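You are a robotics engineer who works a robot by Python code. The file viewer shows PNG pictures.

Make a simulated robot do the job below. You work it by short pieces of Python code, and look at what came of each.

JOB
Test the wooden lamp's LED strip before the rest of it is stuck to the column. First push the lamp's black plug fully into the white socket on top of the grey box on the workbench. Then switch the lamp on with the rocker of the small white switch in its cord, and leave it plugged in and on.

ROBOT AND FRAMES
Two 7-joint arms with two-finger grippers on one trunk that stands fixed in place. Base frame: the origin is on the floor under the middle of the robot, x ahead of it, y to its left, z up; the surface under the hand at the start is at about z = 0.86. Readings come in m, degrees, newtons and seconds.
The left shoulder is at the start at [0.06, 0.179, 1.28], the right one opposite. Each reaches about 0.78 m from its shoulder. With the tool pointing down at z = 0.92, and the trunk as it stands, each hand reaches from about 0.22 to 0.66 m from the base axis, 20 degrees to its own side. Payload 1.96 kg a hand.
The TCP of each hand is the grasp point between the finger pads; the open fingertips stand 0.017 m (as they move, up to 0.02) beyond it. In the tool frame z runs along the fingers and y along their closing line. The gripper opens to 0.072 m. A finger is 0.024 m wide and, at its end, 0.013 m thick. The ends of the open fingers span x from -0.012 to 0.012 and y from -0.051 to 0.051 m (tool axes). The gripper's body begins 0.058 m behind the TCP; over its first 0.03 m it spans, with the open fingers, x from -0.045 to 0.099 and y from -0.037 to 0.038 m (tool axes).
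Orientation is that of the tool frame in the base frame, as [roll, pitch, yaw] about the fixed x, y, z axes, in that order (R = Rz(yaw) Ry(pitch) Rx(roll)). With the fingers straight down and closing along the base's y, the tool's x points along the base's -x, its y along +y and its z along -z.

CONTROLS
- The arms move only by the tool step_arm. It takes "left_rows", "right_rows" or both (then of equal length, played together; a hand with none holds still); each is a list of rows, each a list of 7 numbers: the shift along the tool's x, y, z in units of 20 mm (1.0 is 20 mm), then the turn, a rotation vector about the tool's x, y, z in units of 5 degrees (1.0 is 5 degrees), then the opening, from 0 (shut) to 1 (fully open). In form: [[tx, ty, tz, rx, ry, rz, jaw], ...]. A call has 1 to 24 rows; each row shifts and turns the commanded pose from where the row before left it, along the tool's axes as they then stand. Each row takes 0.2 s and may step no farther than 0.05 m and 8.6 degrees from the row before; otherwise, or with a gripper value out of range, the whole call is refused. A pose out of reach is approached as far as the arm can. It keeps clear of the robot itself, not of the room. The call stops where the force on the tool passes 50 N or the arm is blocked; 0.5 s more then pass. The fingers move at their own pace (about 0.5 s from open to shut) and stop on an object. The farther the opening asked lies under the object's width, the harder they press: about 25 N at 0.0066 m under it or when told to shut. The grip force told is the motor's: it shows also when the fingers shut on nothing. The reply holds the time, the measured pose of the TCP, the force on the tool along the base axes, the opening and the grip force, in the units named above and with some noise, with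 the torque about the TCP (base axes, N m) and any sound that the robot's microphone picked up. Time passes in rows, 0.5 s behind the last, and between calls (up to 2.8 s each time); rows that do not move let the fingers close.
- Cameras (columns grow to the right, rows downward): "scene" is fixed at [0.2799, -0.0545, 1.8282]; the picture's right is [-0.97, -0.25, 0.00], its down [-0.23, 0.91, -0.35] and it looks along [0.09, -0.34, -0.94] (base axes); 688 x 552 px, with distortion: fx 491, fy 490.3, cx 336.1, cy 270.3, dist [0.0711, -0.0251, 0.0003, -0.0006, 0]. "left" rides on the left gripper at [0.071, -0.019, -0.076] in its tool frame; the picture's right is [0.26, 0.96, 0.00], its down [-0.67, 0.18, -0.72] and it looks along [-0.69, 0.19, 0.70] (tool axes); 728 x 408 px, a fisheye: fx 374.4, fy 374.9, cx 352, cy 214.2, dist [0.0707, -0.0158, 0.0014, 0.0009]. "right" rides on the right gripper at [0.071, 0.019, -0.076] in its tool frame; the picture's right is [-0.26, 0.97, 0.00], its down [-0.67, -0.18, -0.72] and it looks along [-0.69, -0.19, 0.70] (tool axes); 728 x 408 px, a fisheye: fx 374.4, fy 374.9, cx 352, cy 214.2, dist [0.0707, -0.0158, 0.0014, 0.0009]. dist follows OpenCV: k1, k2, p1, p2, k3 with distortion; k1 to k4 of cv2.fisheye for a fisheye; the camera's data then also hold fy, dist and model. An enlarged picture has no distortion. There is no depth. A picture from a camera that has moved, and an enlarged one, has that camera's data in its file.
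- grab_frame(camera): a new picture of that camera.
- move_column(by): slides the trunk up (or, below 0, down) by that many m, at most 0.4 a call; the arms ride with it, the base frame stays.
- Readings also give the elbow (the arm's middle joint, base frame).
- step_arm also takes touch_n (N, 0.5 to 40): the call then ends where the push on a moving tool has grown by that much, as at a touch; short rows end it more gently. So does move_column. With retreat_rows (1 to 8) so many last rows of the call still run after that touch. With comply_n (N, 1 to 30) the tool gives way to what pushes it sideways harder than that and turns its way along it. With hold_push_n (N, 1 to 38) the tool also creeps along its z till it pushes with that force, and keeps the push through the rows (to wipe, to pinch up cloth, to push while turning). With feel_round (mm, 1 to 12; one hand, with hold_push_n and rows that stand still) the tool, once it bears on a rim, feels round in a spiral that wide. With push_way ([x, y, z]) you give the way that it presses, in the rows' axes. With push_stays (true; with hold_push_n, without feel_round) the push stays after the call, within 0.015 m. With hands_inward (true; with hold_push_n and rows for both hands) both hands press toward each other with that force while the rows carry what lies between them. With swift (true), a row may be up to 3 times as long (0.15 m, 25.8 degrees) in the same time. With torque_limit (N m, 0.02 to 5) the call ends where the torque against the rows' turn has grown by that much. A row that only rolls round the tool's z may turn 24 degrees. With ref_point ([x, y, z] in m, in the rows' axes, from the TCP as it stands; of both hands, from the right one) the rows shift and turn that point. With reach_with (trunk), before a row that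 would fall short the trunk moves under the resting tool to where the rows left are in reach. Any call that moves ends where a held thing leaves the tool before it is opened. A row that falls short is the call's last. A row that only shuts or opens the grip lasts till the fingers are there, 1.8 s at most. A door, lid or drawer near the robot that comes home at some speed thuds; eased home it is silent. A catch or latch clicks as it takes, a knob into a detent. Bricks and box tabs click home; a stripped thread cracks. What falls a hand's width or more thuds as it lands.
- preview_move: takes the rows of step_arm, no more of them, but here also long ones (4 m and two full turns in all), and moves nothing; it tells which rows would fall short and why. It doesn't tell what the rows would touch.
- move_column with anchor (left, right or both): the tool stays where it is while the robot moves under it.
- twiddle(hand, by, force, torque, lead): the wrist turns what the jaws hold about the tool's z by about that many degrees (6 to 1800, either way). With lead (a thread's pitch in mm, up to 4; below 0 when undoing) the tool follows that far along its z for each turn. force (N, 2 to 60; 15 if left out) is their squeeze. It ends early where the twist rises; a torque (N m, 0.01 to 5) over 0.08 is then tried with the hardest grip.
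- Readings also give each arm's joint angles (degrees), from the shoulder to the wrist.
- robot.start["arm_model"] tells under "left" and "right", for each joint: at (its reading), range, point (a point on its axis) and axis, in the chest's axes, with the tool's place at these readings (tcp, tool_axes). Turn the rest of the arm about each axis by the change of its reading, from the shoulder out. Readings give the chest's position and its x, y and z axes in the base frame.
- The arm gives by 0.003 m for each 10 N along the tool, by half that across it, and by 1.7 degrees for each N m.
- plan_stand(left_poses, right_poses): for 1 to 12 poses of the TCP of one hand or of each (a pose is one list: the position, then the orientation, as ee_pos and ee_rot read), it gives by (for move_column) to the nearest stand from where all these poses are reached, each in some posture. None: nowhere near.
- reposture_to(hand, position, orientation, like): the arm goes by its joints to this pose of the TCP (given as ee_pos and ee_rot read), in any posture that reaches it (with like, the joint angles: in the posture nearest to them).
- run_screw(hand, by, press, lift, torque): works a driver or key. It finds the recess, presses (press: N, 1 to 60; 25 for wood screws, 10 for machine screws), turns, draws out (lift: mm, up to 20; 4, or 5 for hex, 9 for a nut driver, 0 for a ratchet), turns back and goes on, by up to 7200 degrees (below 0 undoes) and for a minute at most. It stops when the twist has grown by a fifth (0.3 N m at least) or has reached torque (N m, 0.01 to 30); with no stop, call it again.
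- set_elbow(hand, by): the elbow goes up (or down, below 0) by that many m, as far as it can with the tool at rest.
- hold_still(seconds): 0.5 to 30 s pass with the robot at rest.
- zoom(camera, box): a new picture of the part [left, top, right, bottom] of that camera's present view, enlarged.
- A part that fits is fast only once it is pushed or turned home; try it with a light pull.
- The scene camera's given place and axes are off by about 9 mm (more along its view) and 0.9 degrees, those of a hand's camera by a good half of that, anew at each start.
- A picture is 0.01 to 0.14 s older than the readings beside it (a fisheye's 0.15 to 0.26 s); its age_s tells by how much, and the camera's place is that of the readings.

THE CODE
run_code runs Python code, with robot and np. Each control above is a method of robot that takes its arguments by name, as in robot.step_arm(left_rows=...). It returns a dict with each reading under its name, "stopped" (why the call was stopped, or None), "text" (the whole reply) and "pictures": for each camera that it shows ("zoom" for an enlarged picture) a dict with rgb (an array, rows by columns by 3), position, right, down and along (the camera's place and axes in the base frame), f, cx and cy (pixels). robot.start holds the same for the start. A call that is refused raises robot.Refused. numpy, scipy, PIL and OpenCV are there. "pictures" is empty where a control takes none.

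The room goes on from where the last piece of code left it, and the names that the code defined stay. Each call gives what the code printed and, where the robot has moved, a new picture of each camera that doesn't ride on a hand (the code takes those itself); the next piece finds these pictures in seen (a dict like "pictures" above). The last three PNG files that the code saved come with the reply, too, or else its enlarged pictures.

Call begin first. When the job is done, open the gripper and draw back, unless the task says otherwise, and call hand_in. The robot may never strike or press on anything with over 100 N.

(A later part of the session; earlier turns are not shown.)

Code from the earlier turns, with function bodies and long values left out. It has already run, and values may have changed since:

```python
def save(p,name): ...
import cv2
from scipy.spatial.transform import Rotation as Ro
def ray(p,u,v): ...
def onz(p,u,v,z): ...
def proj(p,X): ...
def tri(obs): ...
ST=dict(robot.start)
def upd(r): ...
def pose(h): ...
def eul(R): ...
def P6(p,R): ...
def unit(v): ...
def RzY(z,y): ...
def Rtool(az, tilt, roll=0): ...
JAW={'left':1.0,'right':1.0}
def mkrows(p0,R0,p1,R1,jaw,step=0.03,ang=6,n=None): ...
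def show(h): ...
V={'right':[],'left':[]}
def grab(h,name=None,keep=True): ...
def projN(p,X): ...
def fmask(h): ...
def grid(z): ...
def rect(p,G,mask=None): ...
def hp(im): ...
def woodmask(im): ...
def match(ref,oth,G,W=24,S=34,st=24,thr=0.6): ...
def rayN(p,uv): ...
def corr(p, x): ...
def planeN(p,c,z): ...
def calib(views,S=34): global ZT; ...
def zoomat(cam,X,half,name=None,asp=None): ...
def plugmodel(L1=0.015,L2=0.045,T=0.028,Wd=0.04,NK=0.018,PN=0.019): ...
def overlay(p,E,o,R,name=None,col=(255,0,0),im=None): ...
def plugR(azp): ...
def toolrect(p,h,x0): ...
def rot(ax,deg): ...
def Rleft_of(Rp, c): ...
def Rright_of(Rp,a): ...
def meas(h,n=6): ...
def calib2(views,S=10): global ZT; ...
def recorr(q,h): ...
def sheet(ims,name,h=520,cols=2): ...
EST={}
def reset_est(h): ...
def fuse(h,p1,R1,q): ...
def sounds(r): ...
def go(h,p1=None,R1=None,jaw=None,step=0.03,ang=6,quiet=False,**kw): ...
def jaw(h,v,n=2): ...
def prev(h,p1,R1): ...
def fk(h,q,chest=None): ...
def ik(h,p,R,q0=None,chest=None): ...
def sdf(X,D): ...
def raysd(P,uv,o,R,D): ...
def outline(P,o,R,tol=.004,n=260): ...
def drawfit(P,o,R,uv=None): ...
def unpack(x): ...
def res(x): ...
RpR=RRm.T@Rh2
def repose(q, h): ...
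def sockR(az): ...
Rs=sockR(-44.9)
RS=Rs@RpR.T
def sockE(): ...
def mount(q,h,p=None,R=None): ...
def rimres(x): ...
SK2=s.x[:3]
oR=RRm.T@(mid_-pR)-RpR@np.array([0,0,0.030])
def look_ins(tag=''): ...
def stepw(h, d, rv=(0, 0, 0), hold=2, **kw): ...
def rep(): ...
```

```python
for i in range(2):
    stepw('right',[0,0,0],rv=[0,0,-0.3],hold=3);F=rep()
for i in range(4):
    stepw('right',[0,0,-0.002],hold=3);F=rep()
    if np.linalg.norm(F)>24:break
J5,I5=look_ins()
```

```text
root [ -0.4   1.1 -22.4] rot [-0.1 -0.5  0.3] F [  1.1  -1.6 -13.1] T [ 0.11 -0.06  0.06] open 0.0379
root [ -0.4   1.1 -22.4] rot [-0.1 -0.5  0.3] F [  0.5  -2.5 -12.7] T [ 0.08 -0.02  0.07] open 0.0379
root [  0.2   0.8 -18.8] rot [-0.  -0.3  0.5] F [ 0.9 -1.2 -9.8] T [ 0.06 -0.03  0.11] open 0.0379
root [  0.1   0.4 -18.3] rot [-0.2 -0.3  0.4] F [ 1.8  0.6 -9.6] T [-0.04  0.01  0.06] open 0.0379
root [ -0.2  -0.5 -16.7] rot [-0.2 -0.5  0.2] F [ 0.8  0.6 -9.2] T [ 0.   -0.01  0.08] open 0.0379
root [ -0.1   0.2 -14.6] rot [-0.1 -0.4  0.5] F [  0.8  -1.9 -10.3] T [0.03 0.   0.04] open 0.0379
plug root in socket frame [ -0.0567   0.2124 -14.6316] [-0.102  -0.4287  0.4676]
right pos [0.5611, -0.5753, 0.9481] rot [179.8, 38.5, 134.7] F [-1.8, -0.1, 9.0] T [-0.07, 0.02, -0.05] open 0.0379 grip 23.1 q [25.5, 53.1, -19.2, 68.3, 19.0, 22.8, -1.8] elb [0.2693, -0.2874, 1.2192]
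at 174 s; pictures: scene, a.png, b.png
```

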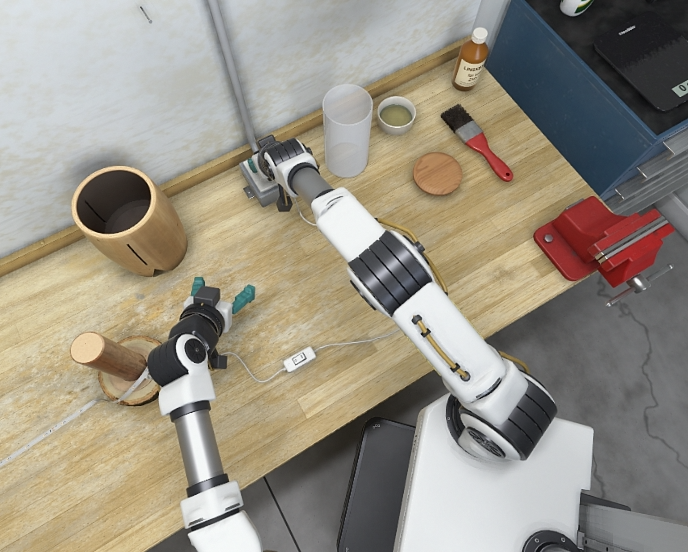

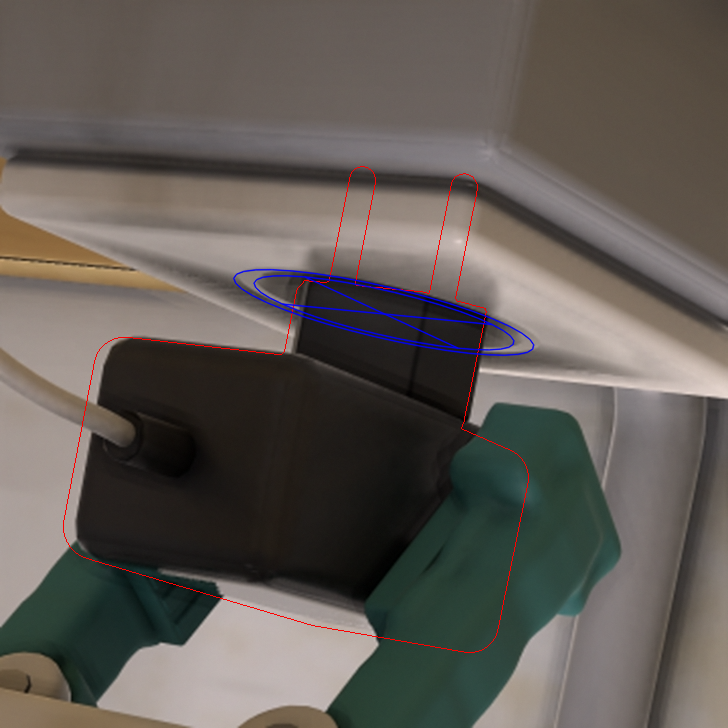

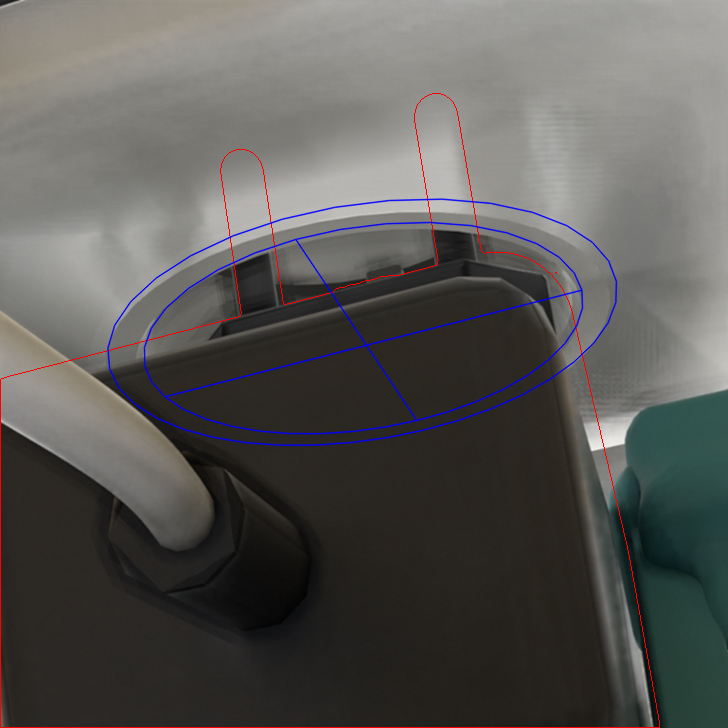

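```python
for i in range(10):
    stepw('right',[0,0,-0.002],hold=3);F=rep()
    if np.linalg.norm(F)>22:break
J6,I6=look_ins()
save(J6,'a.png')
```

```text
root [ -0.1   0.4 -11.7] rot [-0.1 -0.4  0.4] F [  3.5  -0.1 -12.2] T [0.04 0.05 0.08] open 0.0379
root [-0.3  1.8 -8.7] rot [-0.1 -0.4  0.5] F [  2.8  -0.5 -11.6] T [-0.    0.04  0.07] open 0.0379
root [-0.2  0.5 -8.2] rot [-0.1 -0.4  0.5] F [  3.5  -0.4 -10.7] T [0.03 0.03 0.08] open 0.0379
root [-0.3 -0.2 -6.1] rot [-0.  -0.5  0.4] F [  2.3  -1.1 -13.6] T [0.04 0.   0.08] open 0.0379
root [ 0.5  1.6 -6.5] rot [ 0.1 -0.7  0.4] F [  0.6  -0.9 -15.5] T [ 0.07 -0.03  0.1 ] open 0.0379
root [ 0.1  0.8 -3.9] rot [-0.1 -0.7  0.4] F [  1.1   0.5 -16.9] T [ 0.03 -0.04  0.07] open 0.0379
root [ 0.5  0.4 -2.9] rot [-0.1 -0.7  0.4] F [  1.3  -0.6 -15.1] T [ 0.01 -0.07  0.07] open 0.0379
  >> heard: snap
root [-0.2  2.1 -1.1] rot [ 0.1 -0.9  0.4] F [ -0.6  -1.3 -18.3] T [ 0.06 -0.08  0.08] open 0.0379
root [-0.1  2.2 -1. ] rot [-0.  -1.   0.2] F [  0.2  -1.3 -19.8] T [ 0.11 -0.12  0.07] open 0.0379
root [-0.1  2.1 -1. ] rot [ 0.1 -1.1  0.3] F [  0.3  -2.5 -24. ] T [ 0.13 -0.07  0.03] open 0.0379
plug root in socket frame [-0.148   2.1363 -1.0186] [ 0.056  -1.1279  0.2915]
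right pos [0.5624, -0.5738, 0.9345] rot [179.9, 39.1, 134.8] F [-2.5, -1.9, 23.3] T [-0.16, 0.0, -0.05] open 0.0379 grip 22.7 q [25.7, 54.8, -18.7, 68.3, 19.2, 20.5, -2.0] elb [0.2718, -0.2906, 1.2095]
at 183 s; pictures: scene, b.png, a.png
```

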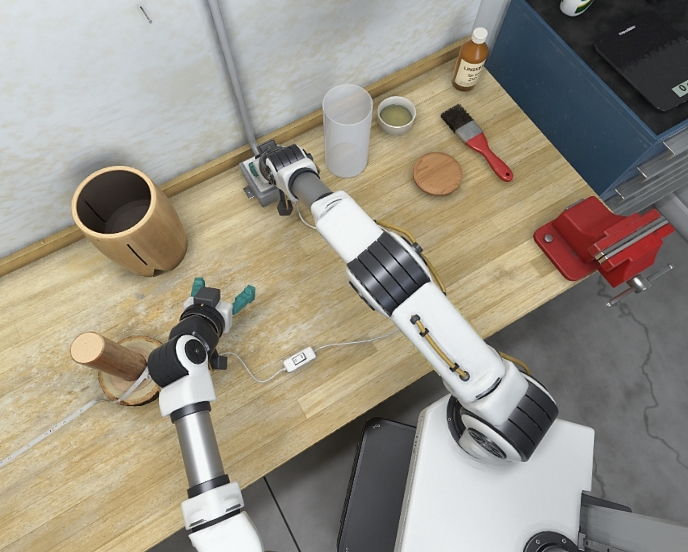

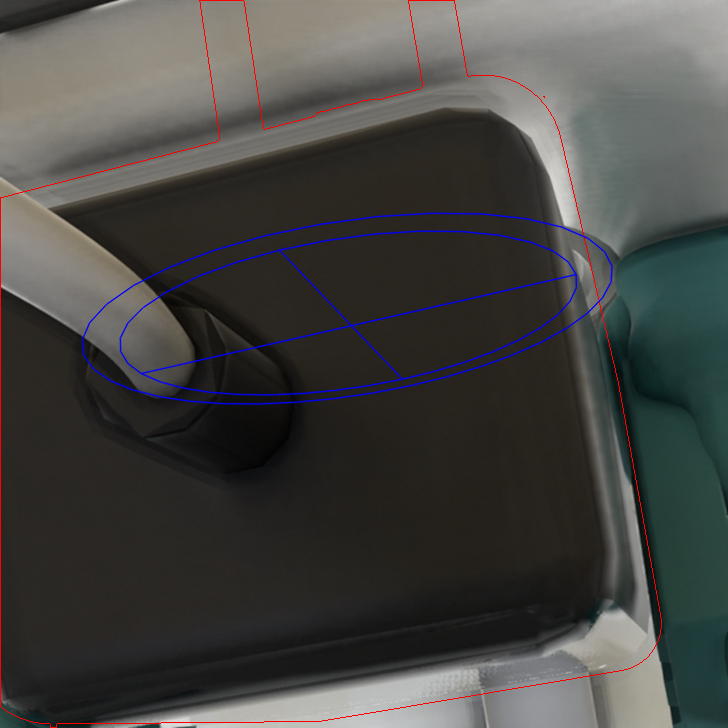

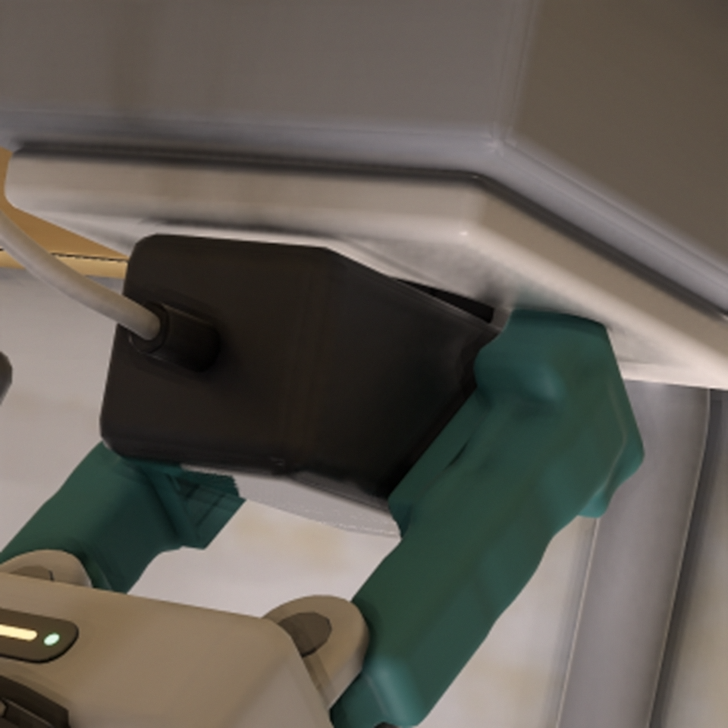

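```python
for i in range(8):
    stepw('right',[0,0,0.002],hold=3);F=rep()
    if F[2]>-5:break
jaw('right',0.55);jaw('right',0.8)
pR,RRm,_=EST['right']
go('right',pR+[0,0,0.006],RRm,step=0.003,touch_n=4)
go('right',pR+[0,0,0.02]-0.04*RRm[:,2],RRm,step=0.006,touch_n=4)
upd(robot.hold_still(seconds=0.7))
J7=mount(zoomat('left',SK2+[0,0,0.012],45,'a.png'),'left');grab('right','b.png',keep=False);
```

```text
root [-0.2  2.2 -1. ] rot [ 0.1 -1.   0.3] F [  0.9  -2.3 -19.1] T [ 0.13 -0.11  0.03] open 0.0379
root [-0.2  2.1 -1. ] rot [ 0.1 -0.9  0.3] F [  3.8  -1.8 -16. ] T [ 0.09 -0.06  0.04] open 0.0379
root [-0.1  2.2 -1. ] rot [-0.  -0.4  0.3] F [  3.1   0.  -12.6] T [ 0.17 -0.04  0.25] open 0.0379
root [-0.1  2.2 -1. ] rot [-0.  -0.4  0.2] F [ 1.1 -0.2 -8.6] T [-0.01 -0.11 -0.08] open 0.0379
root [-0.2  2.2 -1. ] rot [-0.  -0.3  0.2] F [ 2.2  0.6 -4.9] T [ 0.18 -0.08  0.21] open 0.0379
right pos [0.5623, -0.5737, 0.9349] rot [179.8, 38.2, 134.8] F [-0.4, -0.6, 0.3] T [0.0, 0.0, -0.01] open 0.0397 grip 0.0 q [25.6, 54.0, -18.8, 69.0, 19.0, 21.4, -1.9] elb [0.2643, -0.2914, 1.2122]
right pos [0.5611, -0.5745, 0.9345] rot [179.9, 38.1, 134.8] F [-0.5, 0.2, 0.6] T [0.04, 0.02, 0.01] open 0.0576 grip 0.0 q [25.7, 54.0, -18.8, 68.8, 19.0, 21.6, -2.0] elb [0.2643, -0.2914, 1.2122]
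right pos [0.5624, -0.5752, 0.938] rot [179.9, 38.1, 134.8] F [0.0, -0.2, 0.4] T [-0.01, 0.0, 0.03] open 0.0576 grip 0.1 q [25.7, 54.0, -18.9, 68.3, 19.0, 22.1, -1.9] elb [0.2667, -0.2917, 1.2164]
  err mm [ 0.4157 -1.1272 -2.6325] est [ 0.5621 -0.5744  0.9399] deg 0.12
right pos [0.5439, -0.5573, 0.9843] rot [179.9, 38.1, 134.8] F [0.6, 0.3, -0.4] T [0.03, 0.0, -0.01] open 0.0576 grip 0.0 q [22.7, 43.9, -20.8, 77.3, 17.5, 23.4, -1.6] elb [0.2499, -0.27, 1.2514]
  err mm [-0.573  -0.6971 -1.7674] est [ 0.5443 -0.5568  0.9855] deg 0.12
at 196 s; pictures: scene, a.png, b.png
```

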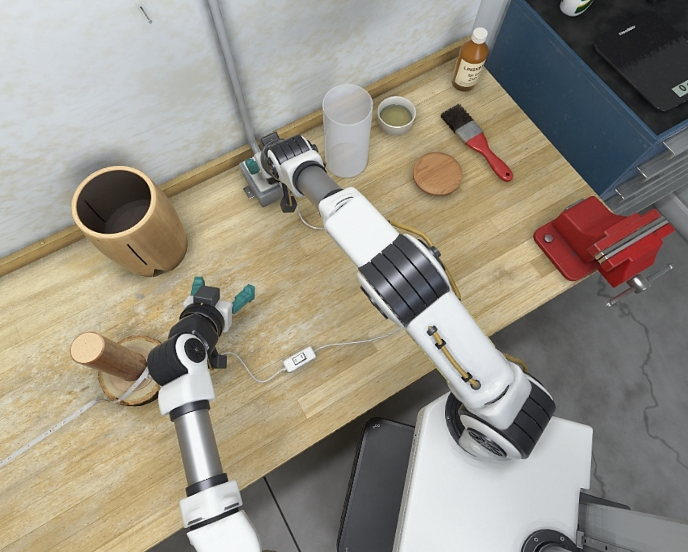

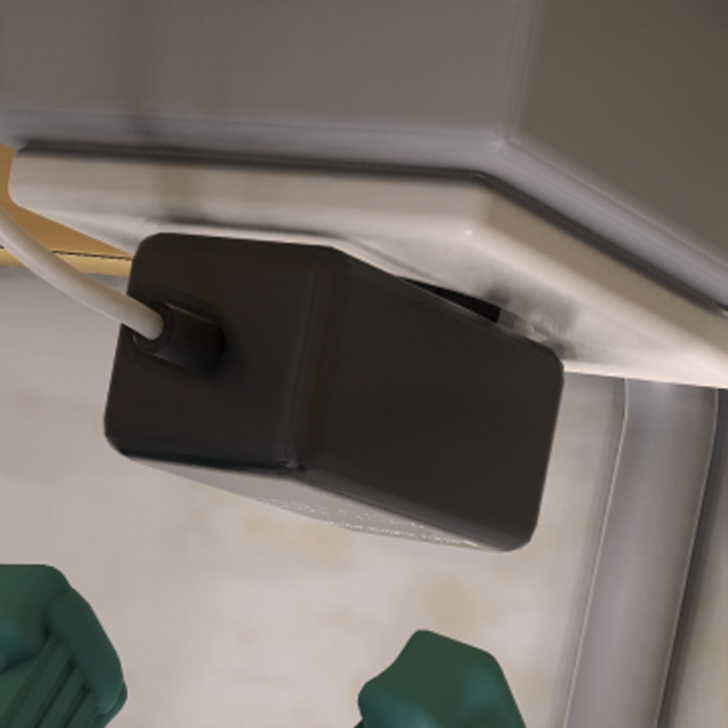

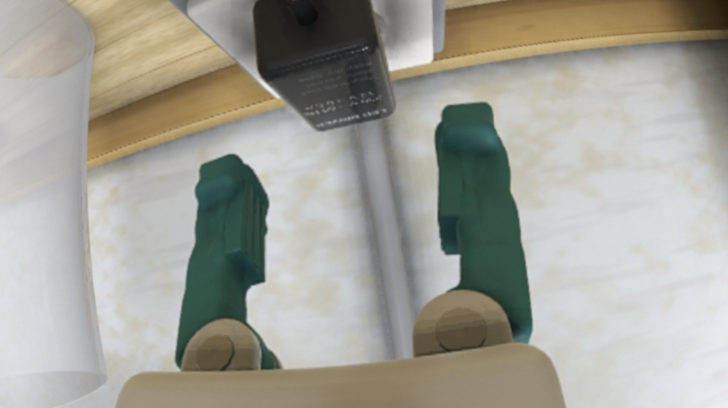

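```python
BOX=None
def leftfixed(name=None):
    global BOX
    if BOX is None:
        u,v=projN(mount(V['left'][0],'left'),SK2+[0,0,0.012]);BOX=[int(u-45),int(v-25),int(u+45),int(v+25)]
    z=robot.zoom(camera='left',box=BOX)['pictures']['zoom']
    if name: save(z,name)
    return z
B0=leftfixed()
jaw('right',0.05,3)
pp_=SK2+0.0056*Rs[:,0]
go('right',[pp_[0],pp_[1],0.982],RS,step=0.006,touch_n=4)
go('right',[pp_[0],pp_[1],0.958],RS,step=0.002,touch_n=5)
leftfixed('a.png');
```

```text
right pos [0.5436, -0.5572, 0.9844] rot [180.0, 37.9, 134.8] F [0.1, -0.4, -0.3] T [0.03, 0.04, 0.01] open 0.0037 grip 0.0 q [22.7, 43.9, -20.8, 77.2, 17.4, 23.7, -1.6] elb [0.2487, -0.2723, 1.2518]
right pos [0.5582, -0.5693, 0.9804] rot [-179.9, 37.9, 134.8] F [-0.5, 0.3, 0.1] T [0.01, 0.05, 0.01] open 0.0037 grip 0.0 q [24.2, 48.4, -20.5, 70.2, 17.7, 26.3, -1.0] elb [0.2601, -0.2825, 1.2365]
  err mm [ 1.2063  0.7621 -1.6   ] est [ 0.5573 -0.5699  0.9816] deg 0.47
STOPPED stopped in row 12 (right hand): the force on the tool changed by as much as was asked; the commanded pose now lies on the row's line, as far along as the tool got
right pos [0.5563, -0.5698, 0.9649] rot [180.0, 37.9, 134.8] F [0.5, -1.0, 2.2] T [-0.01, -0.02, 0.01] open 0.0 grip 20.1 q [24.7, 49.6, -19.7, 71.0, 18.0, 24.1, -1.5] elb [0.2629, -0.2845, 1.2319]
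  err mm [-0.6937  0.2621  6.9   ] est [ 0.5563 -0.5698  0.9649] deg 0.38
at 201 s; pictures: scene, a.png
```

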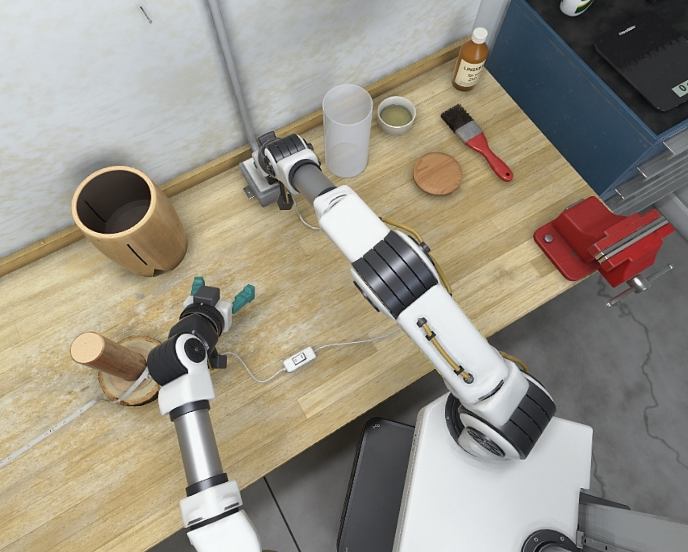

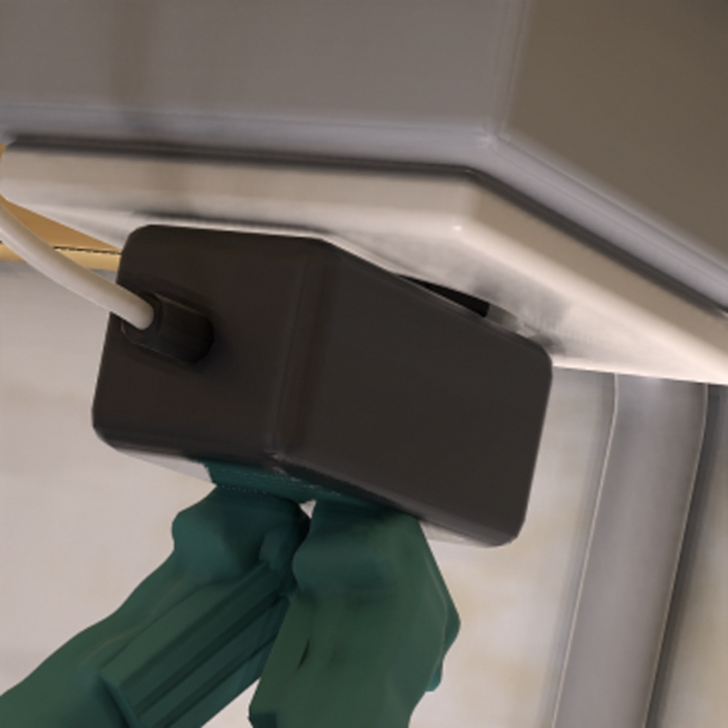

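```python
def shift(A,B,box):
    x0,y0,x1,y1=box;a=cv2.cvtColor(A['rgb'],cv2.COLOR_RGB2GRAY).astype(np.float32);b=cv2.cvtColor(B['rgb'],cv2.COLOR_RGB2GRAY).astype(np.float32)
    c=cv2.matchTemplate(b[y0-25:y1+25,x0-25:x1+25],a[y0:y1,x0:x1],cv2.TM_CCOEFF_NORMED);_,m,_,(j,i)=cv2.minMaxLoc(c);return (j-25,i-25,round(m,3))
JAW['right']=0.0
for i in range(16):
    stepw('right',[0,0,-0.002],hold=3);F=np.array(ST['right_wrist_force']);print(ST['right_ee_pos'],F,ST['right_opening'])
    if np.linalg.norm(F)>32:break
B1=leftfixed('a.png')
print('plug',shift(B0,B1,(500,320,580,420)),shift(B0,B1,(90,200,200,300)),'box',shift(B0,B1,(420,120,520,240)))
```

```text
[0.5563, -0.5698, 0.9648] [-2.1 -0.1  3.2] 0.0
[0.5563, -0.5698, 0.9646] [-1.9 -0.1  7.4] 0.0
[0.5562, -0.5697, 0.9645] [-1.7  0.2 11.1] 0.0
[0.5563, -0.5704, 0.964] [-2.5 -0.3 15.4] 0.0
[0.5564, -0.5704, 0.9639] [-2.3 -0.1 16.5] 0.0
[0.5563, -0.5707, 0.9635] [-0.8 -1.8 21.4] 0.0
[0.5565, -0.5698, 0.9643] [-1.6 -1.7 25.3] 0.0
[0.5564, -0.5698, 0.9643] [-1.4 -2.6 28.7] 0.0
[0.5564, -0.5697, 0.9643] [-0.6 -2.2 32.4] 0.0
plug (12, -12, 0.987) (16, -16, 0.896) box (14, -10, 0.999)
at 209 s; pictures: scene, a.png
```

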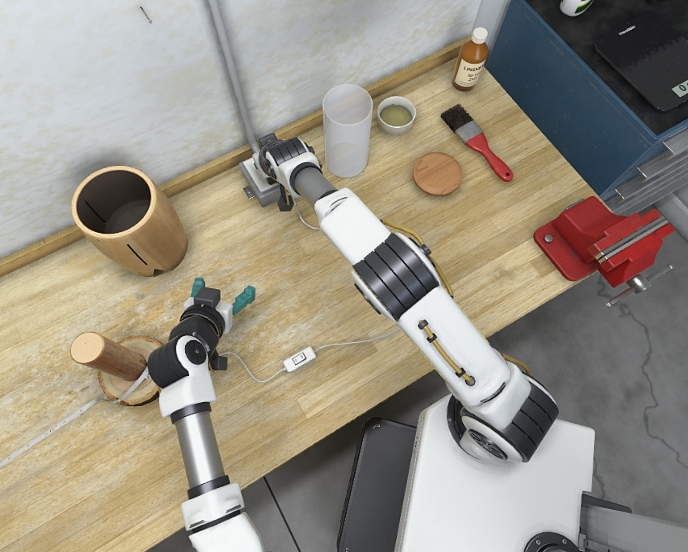

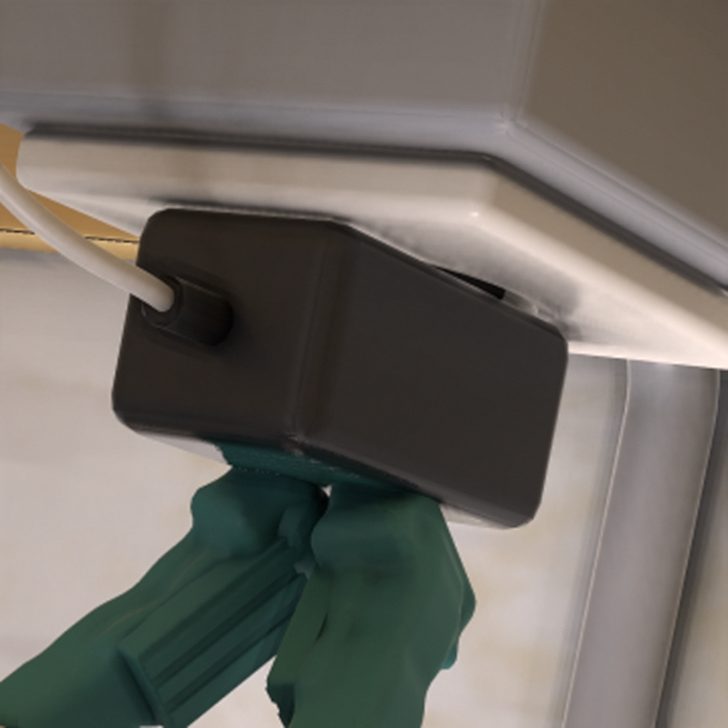

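```python
for i in range(3): stepw('right',[0,0,0.006],hold=1)
stepw('right',[0,0,0.012],hold=2);show('right')
B2=leftfixed('a.png')
print('plug',shift(B0,B2,(500,320,580,420)),shift(B0,B2,(90,200,200,300)),'box',shift(B0,B2,(420,120,520,240)))
```

```text
STOPPED stopped in row 2 (right hand): the held thing left the tool; the commanded pose is now the measured one
right pos [0.5578, -0.5689, 0.9756] rot [179.8, 37.7, 134.7] F [0.2, -0.3, 0.5] T [0.02, 0.01, 0.02] open 0.0 grip 23.7 q [24.4, 48.7, -20.1, 70.2, 17.6, 25.9, -1.0] elb [0.2604, -0.2803, 1.235]
plug (3, -4, 0.982) (4, -9, 0.907) box (3, -3, 0.998)
at 212 s; pictures: scene, a.png
```

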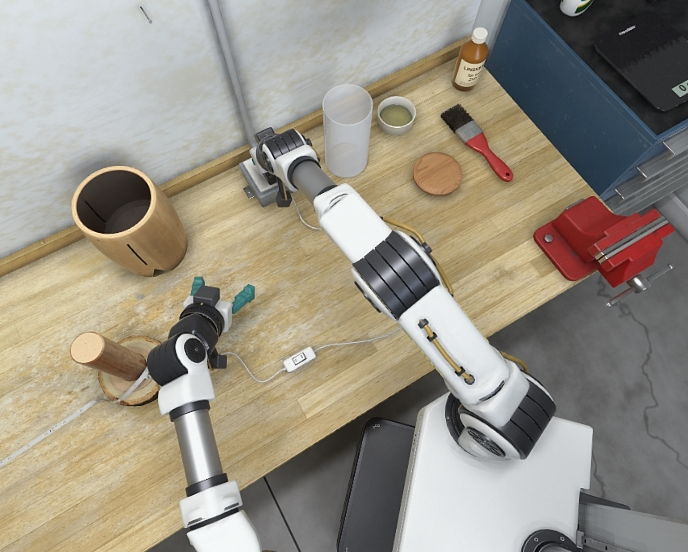

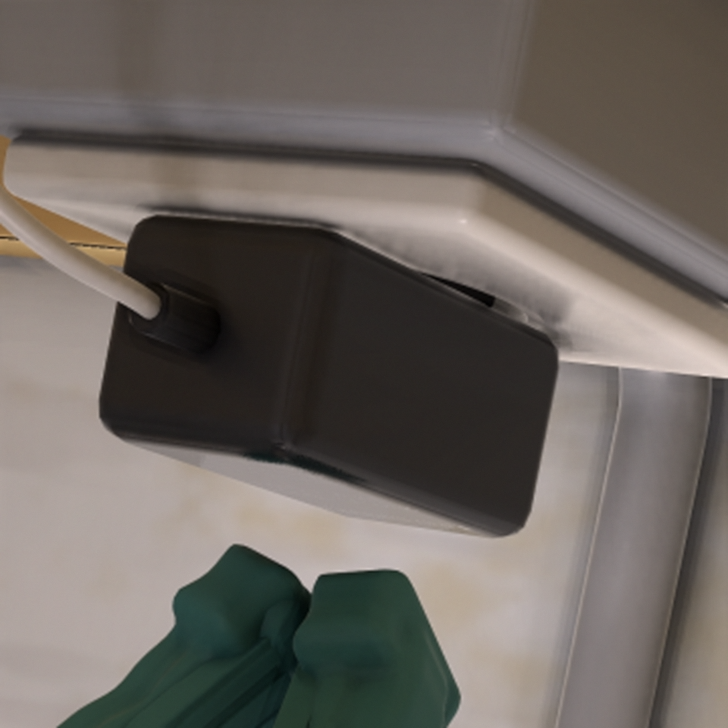

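```python
go('right',[pp_[0]+0.002,pp_[1]-0.002,0.958],RS,step=0.002,touch_n=5)
for i in range(14):
    stepw('right',[0,0,-0.002],hold=2);F=np.array(ST['right_wrist_force'])
    if np.linalg.norm(F)>37:break
print(ST['right_ee_pos'],F)
for i in range(4): stepw('right',[0,0,0.006],hold=1)
stepw('right',[0,0,0.012],hold=2);show('right')
B3=leftfixed('a.png')
print('plug',shift(B2,B3,(500,320,580,420)),shift(B2,B3,(90,200,200,300)),'box',shift(B2,B3,(420,120,520,240)))
```

```text
STOPPED stopped in row 9 (right hand): the force on the tool changed by as much as was asked; the commanded pose now lies on the row's line, as far along as the tool got
right pos [0.5601, -0.573, 0.9636] rot [179.9, 38.1, 134.9] F [0.9, 0.7, 2.0] T [0.0, -0.03, -0.03] open 0.0 grip 20.3 q [25.3, 50.3, -19.2, 69.8, 17.9, 24.3, -1.7] elb [0.2626, -0.2879, 1.2275]
  err mm [ 1.1063 -0.9379  5.6   ] est [ 0.5601 -0.573   0.9636] deg 0.24
[0.5583, -0.5723, 0.963] [ 0.1 -3.3 37. ]
right pos [0.5587, -0.5732, 0.9782] rot [180.0, 38.1, 134.9] F [0.2, 0.6, 0.2] T [-0.03, 0.0, 0.0] open 0.0 grip 23.5 q [25.0, 49.1, -19.8, 69.1, 17.4, 26.2, -1.1] elb [0.2578, -0.2864, 1.2342]
plug (0, 1, 0.997) (0, 1, 0.996) box (0, 1, 0.999)
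at 225 s; pictures: scene, a.png
```

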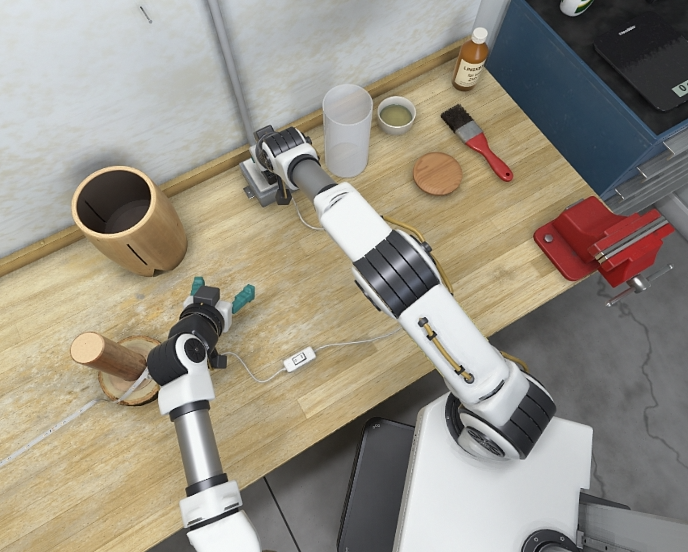

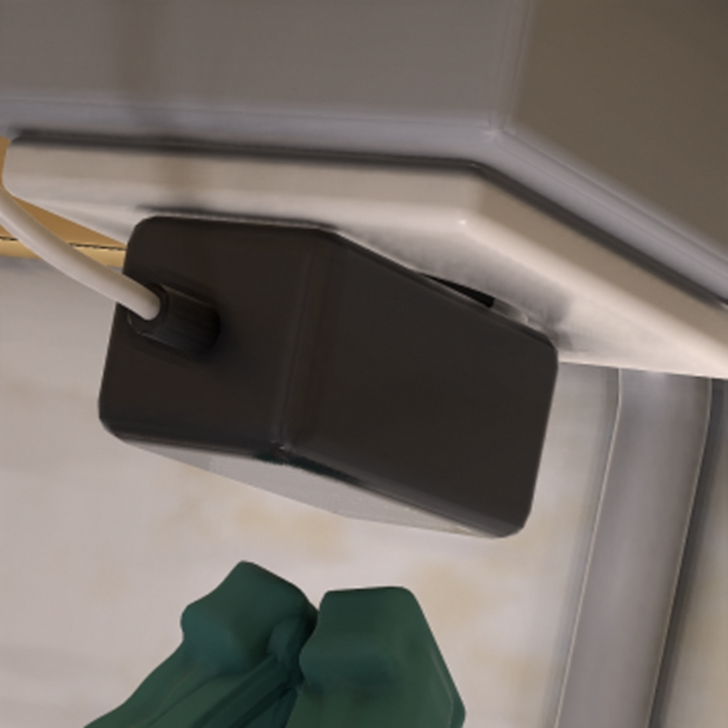

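```python
reset_est('right');reset_est('left')
pR,RRm,_=EST['right']
go('right',pR+[-0.03,0.03,0.04],RRm,step=0.01,jaw=0.5)
go('right',[0.38,-0.42,1.02],Rtool(-20,15),step=0.02,ang=4)
prev('left',[0.42,-0.13,1.0],Rtool(-70,30))
go('left',[0.42,-0.13,1.0],Rtool(-70,30),step=0.015,ang=4)
prev('left',[0.36,-0.15,0.97],Rtool(-50,5))
go('left',[0.36,-0.15,0.97],Rtool(-50,5),step=0.015,ang=4)
SW=np.array([0.392,-0.208,0.878])
upd(robot.hold_still(seconds=0.7))
W1=mount(zoomat('left',SW,75,'a.png'),'left')
```

```text
right pos [0.5298, -0.543, 1.02] rot [180.0, 38.1, 134.9] F [0.2, -0.1, -0.7] T [-0.01, 0.01, 0.01] open 0.0361 grip 0.1 q [20.4, 36.5, -22.2, 83.1, 15.2, 25.0, -0.7] elb [0.229, -0.2551, 1.2774]
  err mm [1.1 0.2 1.8] est [ 0.5293 -0.5431  1.0192] deg 0.0
right pos [0.3795, -0.419, 1.0195] rot [-179.9, 15.2, 160.1] F [-0.1, -0.3, 0.6] T [-0.02, -0.01, 0.02] open 0.0361 grip 0.0 q [25.2, 7.8, -15.0, 115.7, 10.5, 42.8, -26.8] elb [0.1189, -0.2152, 1.3456]
  err mm [-0.5  1.  -0.5] est [ 0.3796 -0.4193  1.0196] deg 0.23
left every row is in reach
left pos [0.419, -0.1271, 0.9999] rot [179.9, 29.9, 110.0] F [0.3, 0.0, -0.5] T [0.01, 0.0, -0.01] open 0.0722 grip 0.1 q [25.5, 49.4, 78.3, 108.1, -53.6, 39.6, 1.9] elb [0.2647, 0.2387, 1.2528]
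  err mm [-1.   2.9 -0.1] est [ 0.4193 -0.1278  0.9999] deg 0.14
left every row is in reach
left pos [0.3602, -0.1502, 0.9699] rot [-179.9, 5.1, 129.9] F [-0.1, -0.5, -0.8] T [0.0, -0.02, 0.0] open 0.0722 grip 0.0 q [-9.1, 35.2, 49.1, 99.1, -32.1, 54.9, 19.6] elb [0.2285, 0.1235, 1.2883]
  err mm [ 0.2 -0.2 -0.1] est [ 0.3601 -0.1501  0.9699] deg 0.18
at 235 s; pictures: scene, a.png
```

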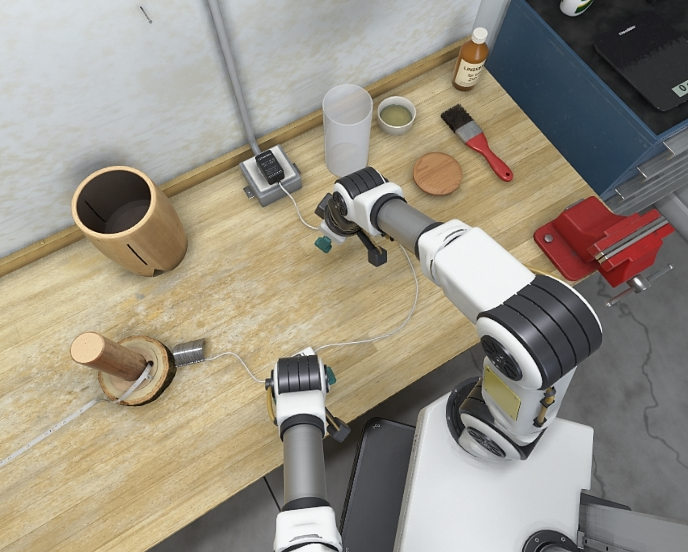

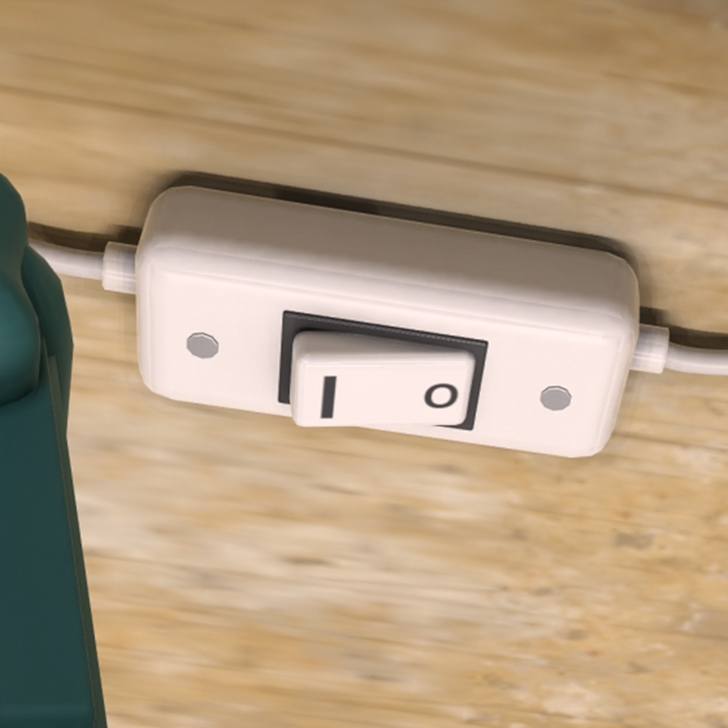

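```python
prev('left',[0.37,-0.07,0.96],Rtool(-70,30))
go('left',[0.37,-0.07,0.96],Rtool(-70,30),step=0.015,ang=4)
upd(robot.hold_still(seconds=0.7))
W2=mount(zoomat('left',SW,55,'a.png'),'left')
WS=zoomat('scene',SW,40,'b.png')
zoomat('scene',[0.72,-0.03,0.88],130,'c.png');
```

```text
left every row is in reach
left pos [0.371, -0.0712, 0.9604] rot [179.9, 30.1, 109.7] F [-0.2, 1.1, -0.2] T [-0.01, 0.02, 0.02] open 0.0722 grip 0.1 q [34.0, 30.2, 71.0, 127.6, -28.2, 19.4, -17.3] elb [0.1989, 0.2343, 1.3087]
  err mm [ 1.  -1.2  0.4] est [ 0.3706 -0.0707  0.9602] deg 0.28
at 238 s; pictures: scene, a.png, b.png, c.png
```

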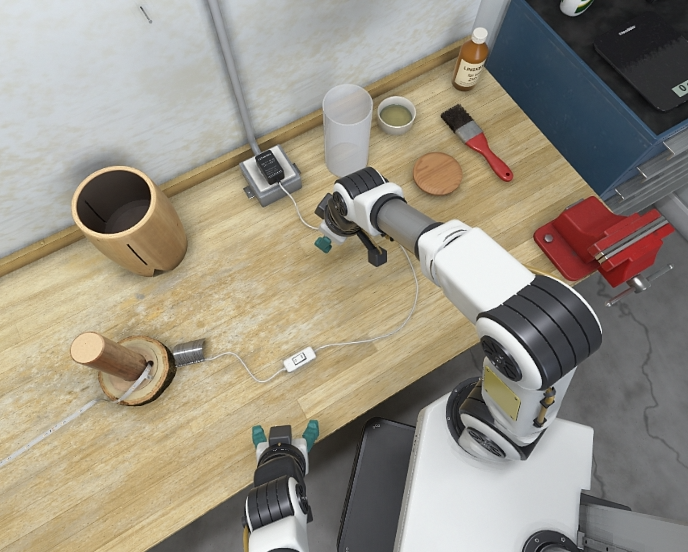

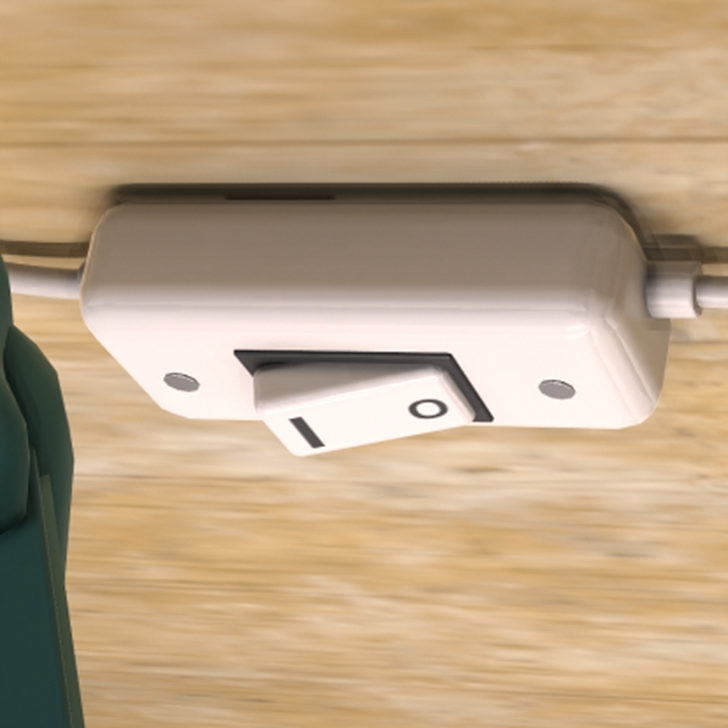

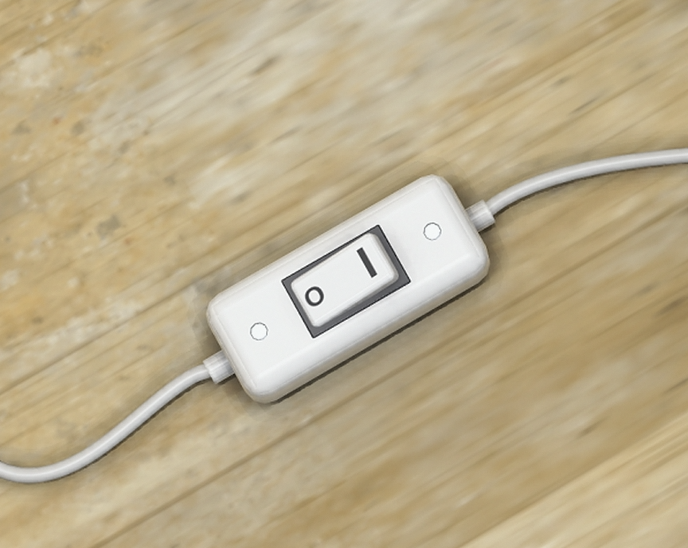

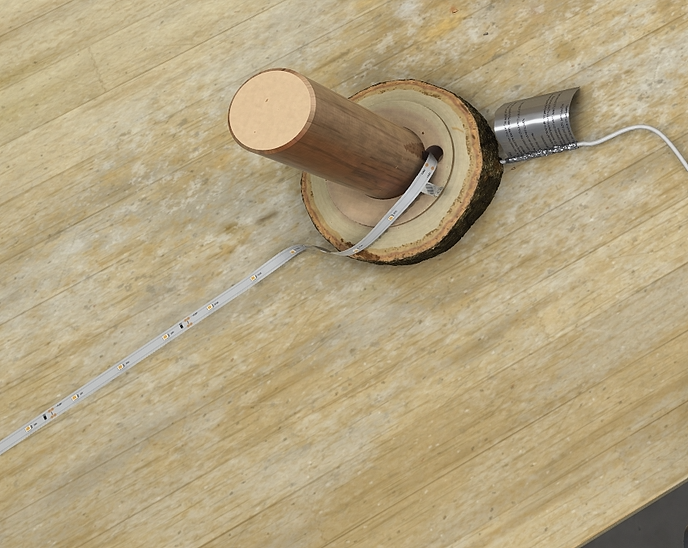

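```python
T={}
for n,a,b,c in [('I',(328,397),(306,432),(367,262)),('O',(441,395),(428,408),(314,296)),('sA',(202,345),(181,382),(432,231)),('sB',(555,398),(557,389),(259,331))]:
    T[n],e=tri([(W1,*a),(W2,*b),(WS,*c)]);print(n,T[n],e)
ax=T['sA']-T['sB'];print(np.degrees(np.arctan2(ax[1],ax[0])),np.linalg.norm(ax));ax[2]=0;ax=unit(ax)
ctr=(T['sA']+T['sB'])/2;print(ctr,(T['I']-ctr)@ax,(T['O']-ctr)@ax)
for az,ti in[(-45,0),(45,0),(45,20),(-45,10)]:
    print(az,ti,ik('right',T['I']+[0,0,.02],Rtool(az,ti)),ik('right',T['I']+[0,0,.07],Rtool(az,ti))[0][5])
```

```text
I [ 0.3884 -0.2119  0.8843] [0.0002, 0.0009, 0.0011]
O [ 0.398  -0.2023  0.8812] [0.0002, 0.0009, 0.001]
sA [ 0.3769 -0.2231  0.8787] [0.0002, 0.0009, 0.0011]
sB [ 0.408  -0.1922  0.8787] [0.0001, 0.0009, 0.001]
-135.04854894019275 0.043860316633259594
[ 0.3924 -0.2077  0.8787] 0.005885603762857581 -0.007729412854170746
-45 0 (array([ -7.1394,  19.2179, -13.8547, 125.5821,   7.7844,  36.0249,
        32.717 ]), np.float64(0.0008479782590690848), np.float64(18.97507348668225)) 44.842058126117315
45 0 (array([  9.0983,  18.7463,   3.4894, 125.5669,  -1.8303,  35.7859,
       -49.3067]), np.float64(0.0001641646246955006), np.float64(19.214085298675755)) 44.831328645970096
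45 20 (array([ 34.3708,  16.2347,  19.4902, 134.0574,  31.1693,  23.8976,
       -88.944 ]), np.float64(0.00200660748518196), np.float64(12.942606176908384)) 34.54053976897016
-45 10 (array([-19.3668,  16.6496, -22.3336, 131.3692,  -1.225 ,  25.9129,
        44.3481]), np.float64(0.001515105969027659), np.float64(15.630839406562046)) 36.01504019260724
at 238 s; pictures: none, as the robot has not moved
```

```python
RW=Rtool(45,0);tg=ctr+0.0105*ax;pW=tg-0.028*RW[:,1];pW[2]=0.92;print(tg,pW)
prev('right',pW+[0,0,0.05],RW)
go('right',pW+[0,0,0.05],RW,jaw=0.58,step=0.02,ang=5)
go('right',pW,RW,step=0.008,touch_n=3)
upd(robot.hold_still(seconds=0.7))
X1=mount(zoomat('left',tg+[0,0,0.015],60,'a.png'),'left');X2=mount(zoomat('right',tg+[0,0,0.012],110,'b.png'),'right')
```

```text
[ 0.385  -0.2151  0.8787] [ 0.4048 -0.2349  0.92  ]
right every row is in reach
right pos [0.4027, -0.2356, 0.969] rot [179.9, -0.3, -134.9] F [-0.6, -0.4, -1.6] T [0.01, -0.02, 0.02] open 0.0418 grip 0.1 q [10.3, 11.8, 1.2, 119.4, -0.7, 48.9, -53.8] elb [0.1459, -0.1957, 1.3392]
  err mm [-2.1163 -0.732  -1.    ] est [ 0.403  -0.2355  0.9692] deg 0.33
right pos [0.4056, -0.2351, 0.9205] rot [-179.9, 0.1, -135.0] F [-0.1, 0.4, 0.3] T [-0.03, 0.0, -0.05] open 0.0418 grip 0.1 q [10.4, 18.6, 1.2, 121.0, -0.6, 40.1, -53.8] elb [0.1769, -0.1986, 1.327]
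  err mm [ 0.7837 -0.232   0.5   ] est [ 0.4052 -0.235   0.9202] deg 0.14
at 245 s; pictures: scene, a.png, b.png
```

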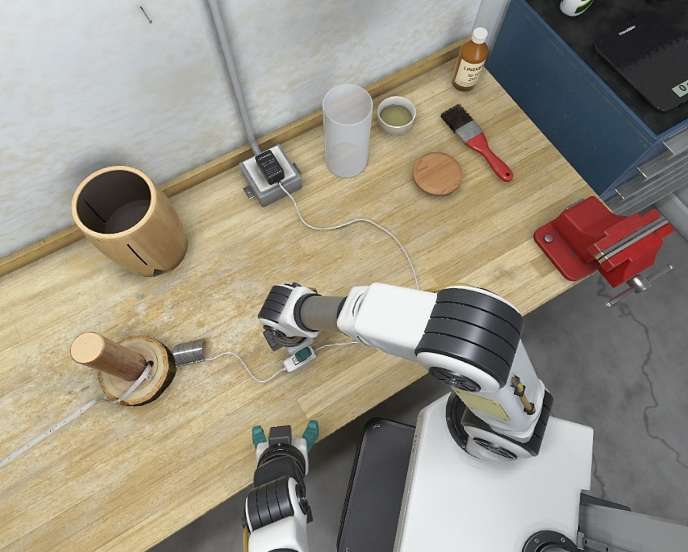

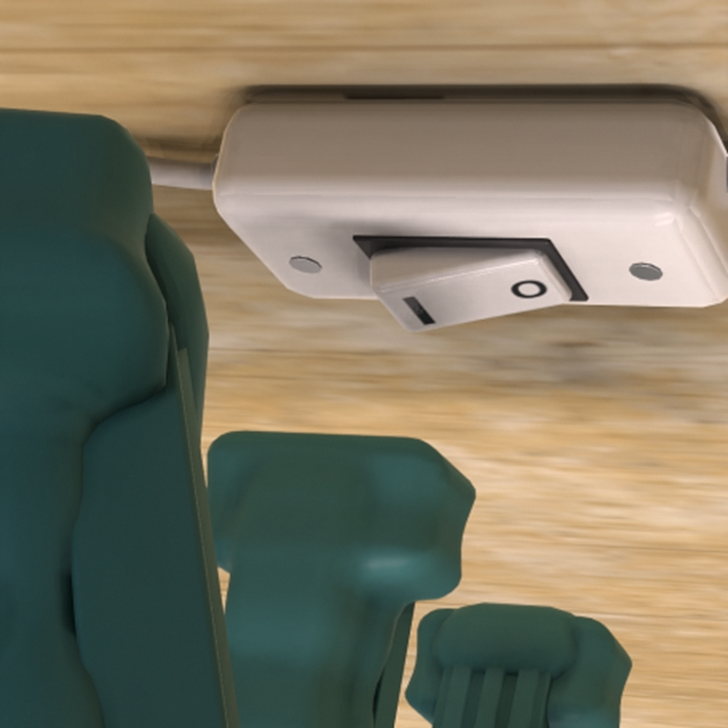

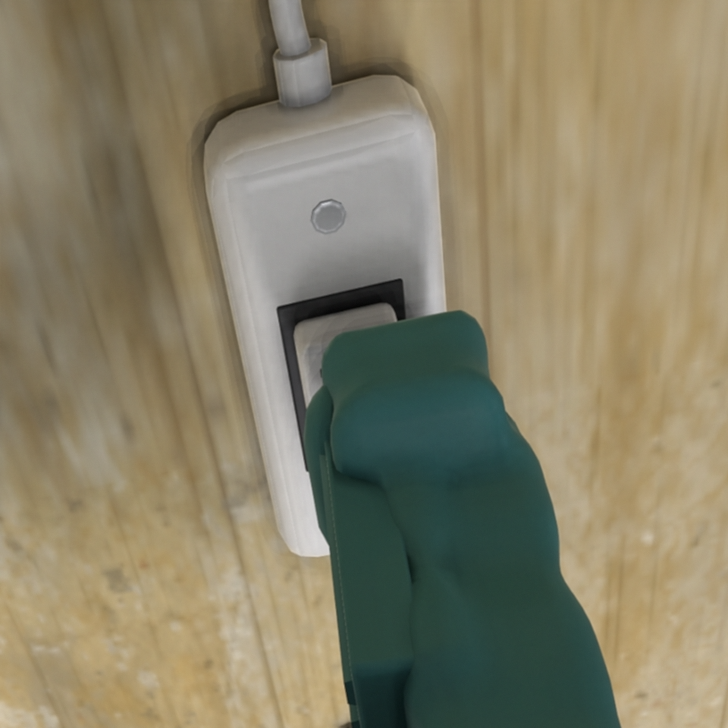

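```python
pR,RRm,_=EST['right'];ay=np.cross([0,0,1],-ax)
def sw(X): return np.array([(X-ctr)@ax,(X-ctr)@ay,X[2]])*1000
zt=pR[2]-0.0195
print('right cam tip edge',[sw(onz(X2,u,v,zt)) for u,v in[(336,336),(465,312)]])
print('right cam screw',sw(onz(X2,328,215,ctr[2])),'frame',[sw(onz(X2,u,v,ctr[2]+.001)) for u,v in[(277,308),(402,279)]])
print('left cam screws',sw(onz(X1,305,264,ctr[2])),sw(onz(X1,645,271,ctr[2])))
def onplane(P,u,v,X0,n):
    o,d=ray(P,u,v);return o+d*((X0-o)@n)/(d@n)
for yy in (0.005,0.0):
    print(yy,[sw(onplane(X1,u,v,ctr+yy*ay,ay)) for u,v in[(228,432),(372,437),(420,438)]])
print('rocker',[sw(onplane(X1,u,v,ctr+0.006*ay,ay)) for u,v in[(373,290),(540,258)]])
E2=np.array([([x,y,.0195],[x2,y2,.0195]) for (x,y),(x2,y2) in [((-.008,.022),(.008,.022)),((.008,.022),(.008,.034)),((.008,.034),(-.008,.034)),((-.008,.034),(-.008,.022))]])
sheet([overlay(P,E2,pR,RRm) for P in(X1,X2)],'a.png',h=700)
```

```text
right cam tip edge [array([ 23.0058,  -2.2836, 900.7469]), array([ 22.4433,  10.0162, 900.7469])]
right cam screw [ 24.5278  -0.2618 878.6664] frame [array([ 15.4581,  -7.5173, 879.6664]), array([ 15.4305,   6.8427, 879.6664])]
left cam screws [ 21.376   -0.5509 878.6664] [-22.3972  -0.5318 878.6664]
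0.005 [array([ 23.3927,   5.    , 903.425 ]), array([  5.0854,   5.    , 903.3019]), array([ -0.8618,   5.    , 903.1799])]
0.0 [array([ 26.4296,  -0.    , 901.3672]), array([  7.6893,  -0.    , 901.2412]), array([  1.6015,  -0.    , 901.1163])]
rocker [array([  8.1541,   6.    , 885.2178]), array([-11.8992,   6.    , 880.6538])]
at 245 s; pictures: a.png
```

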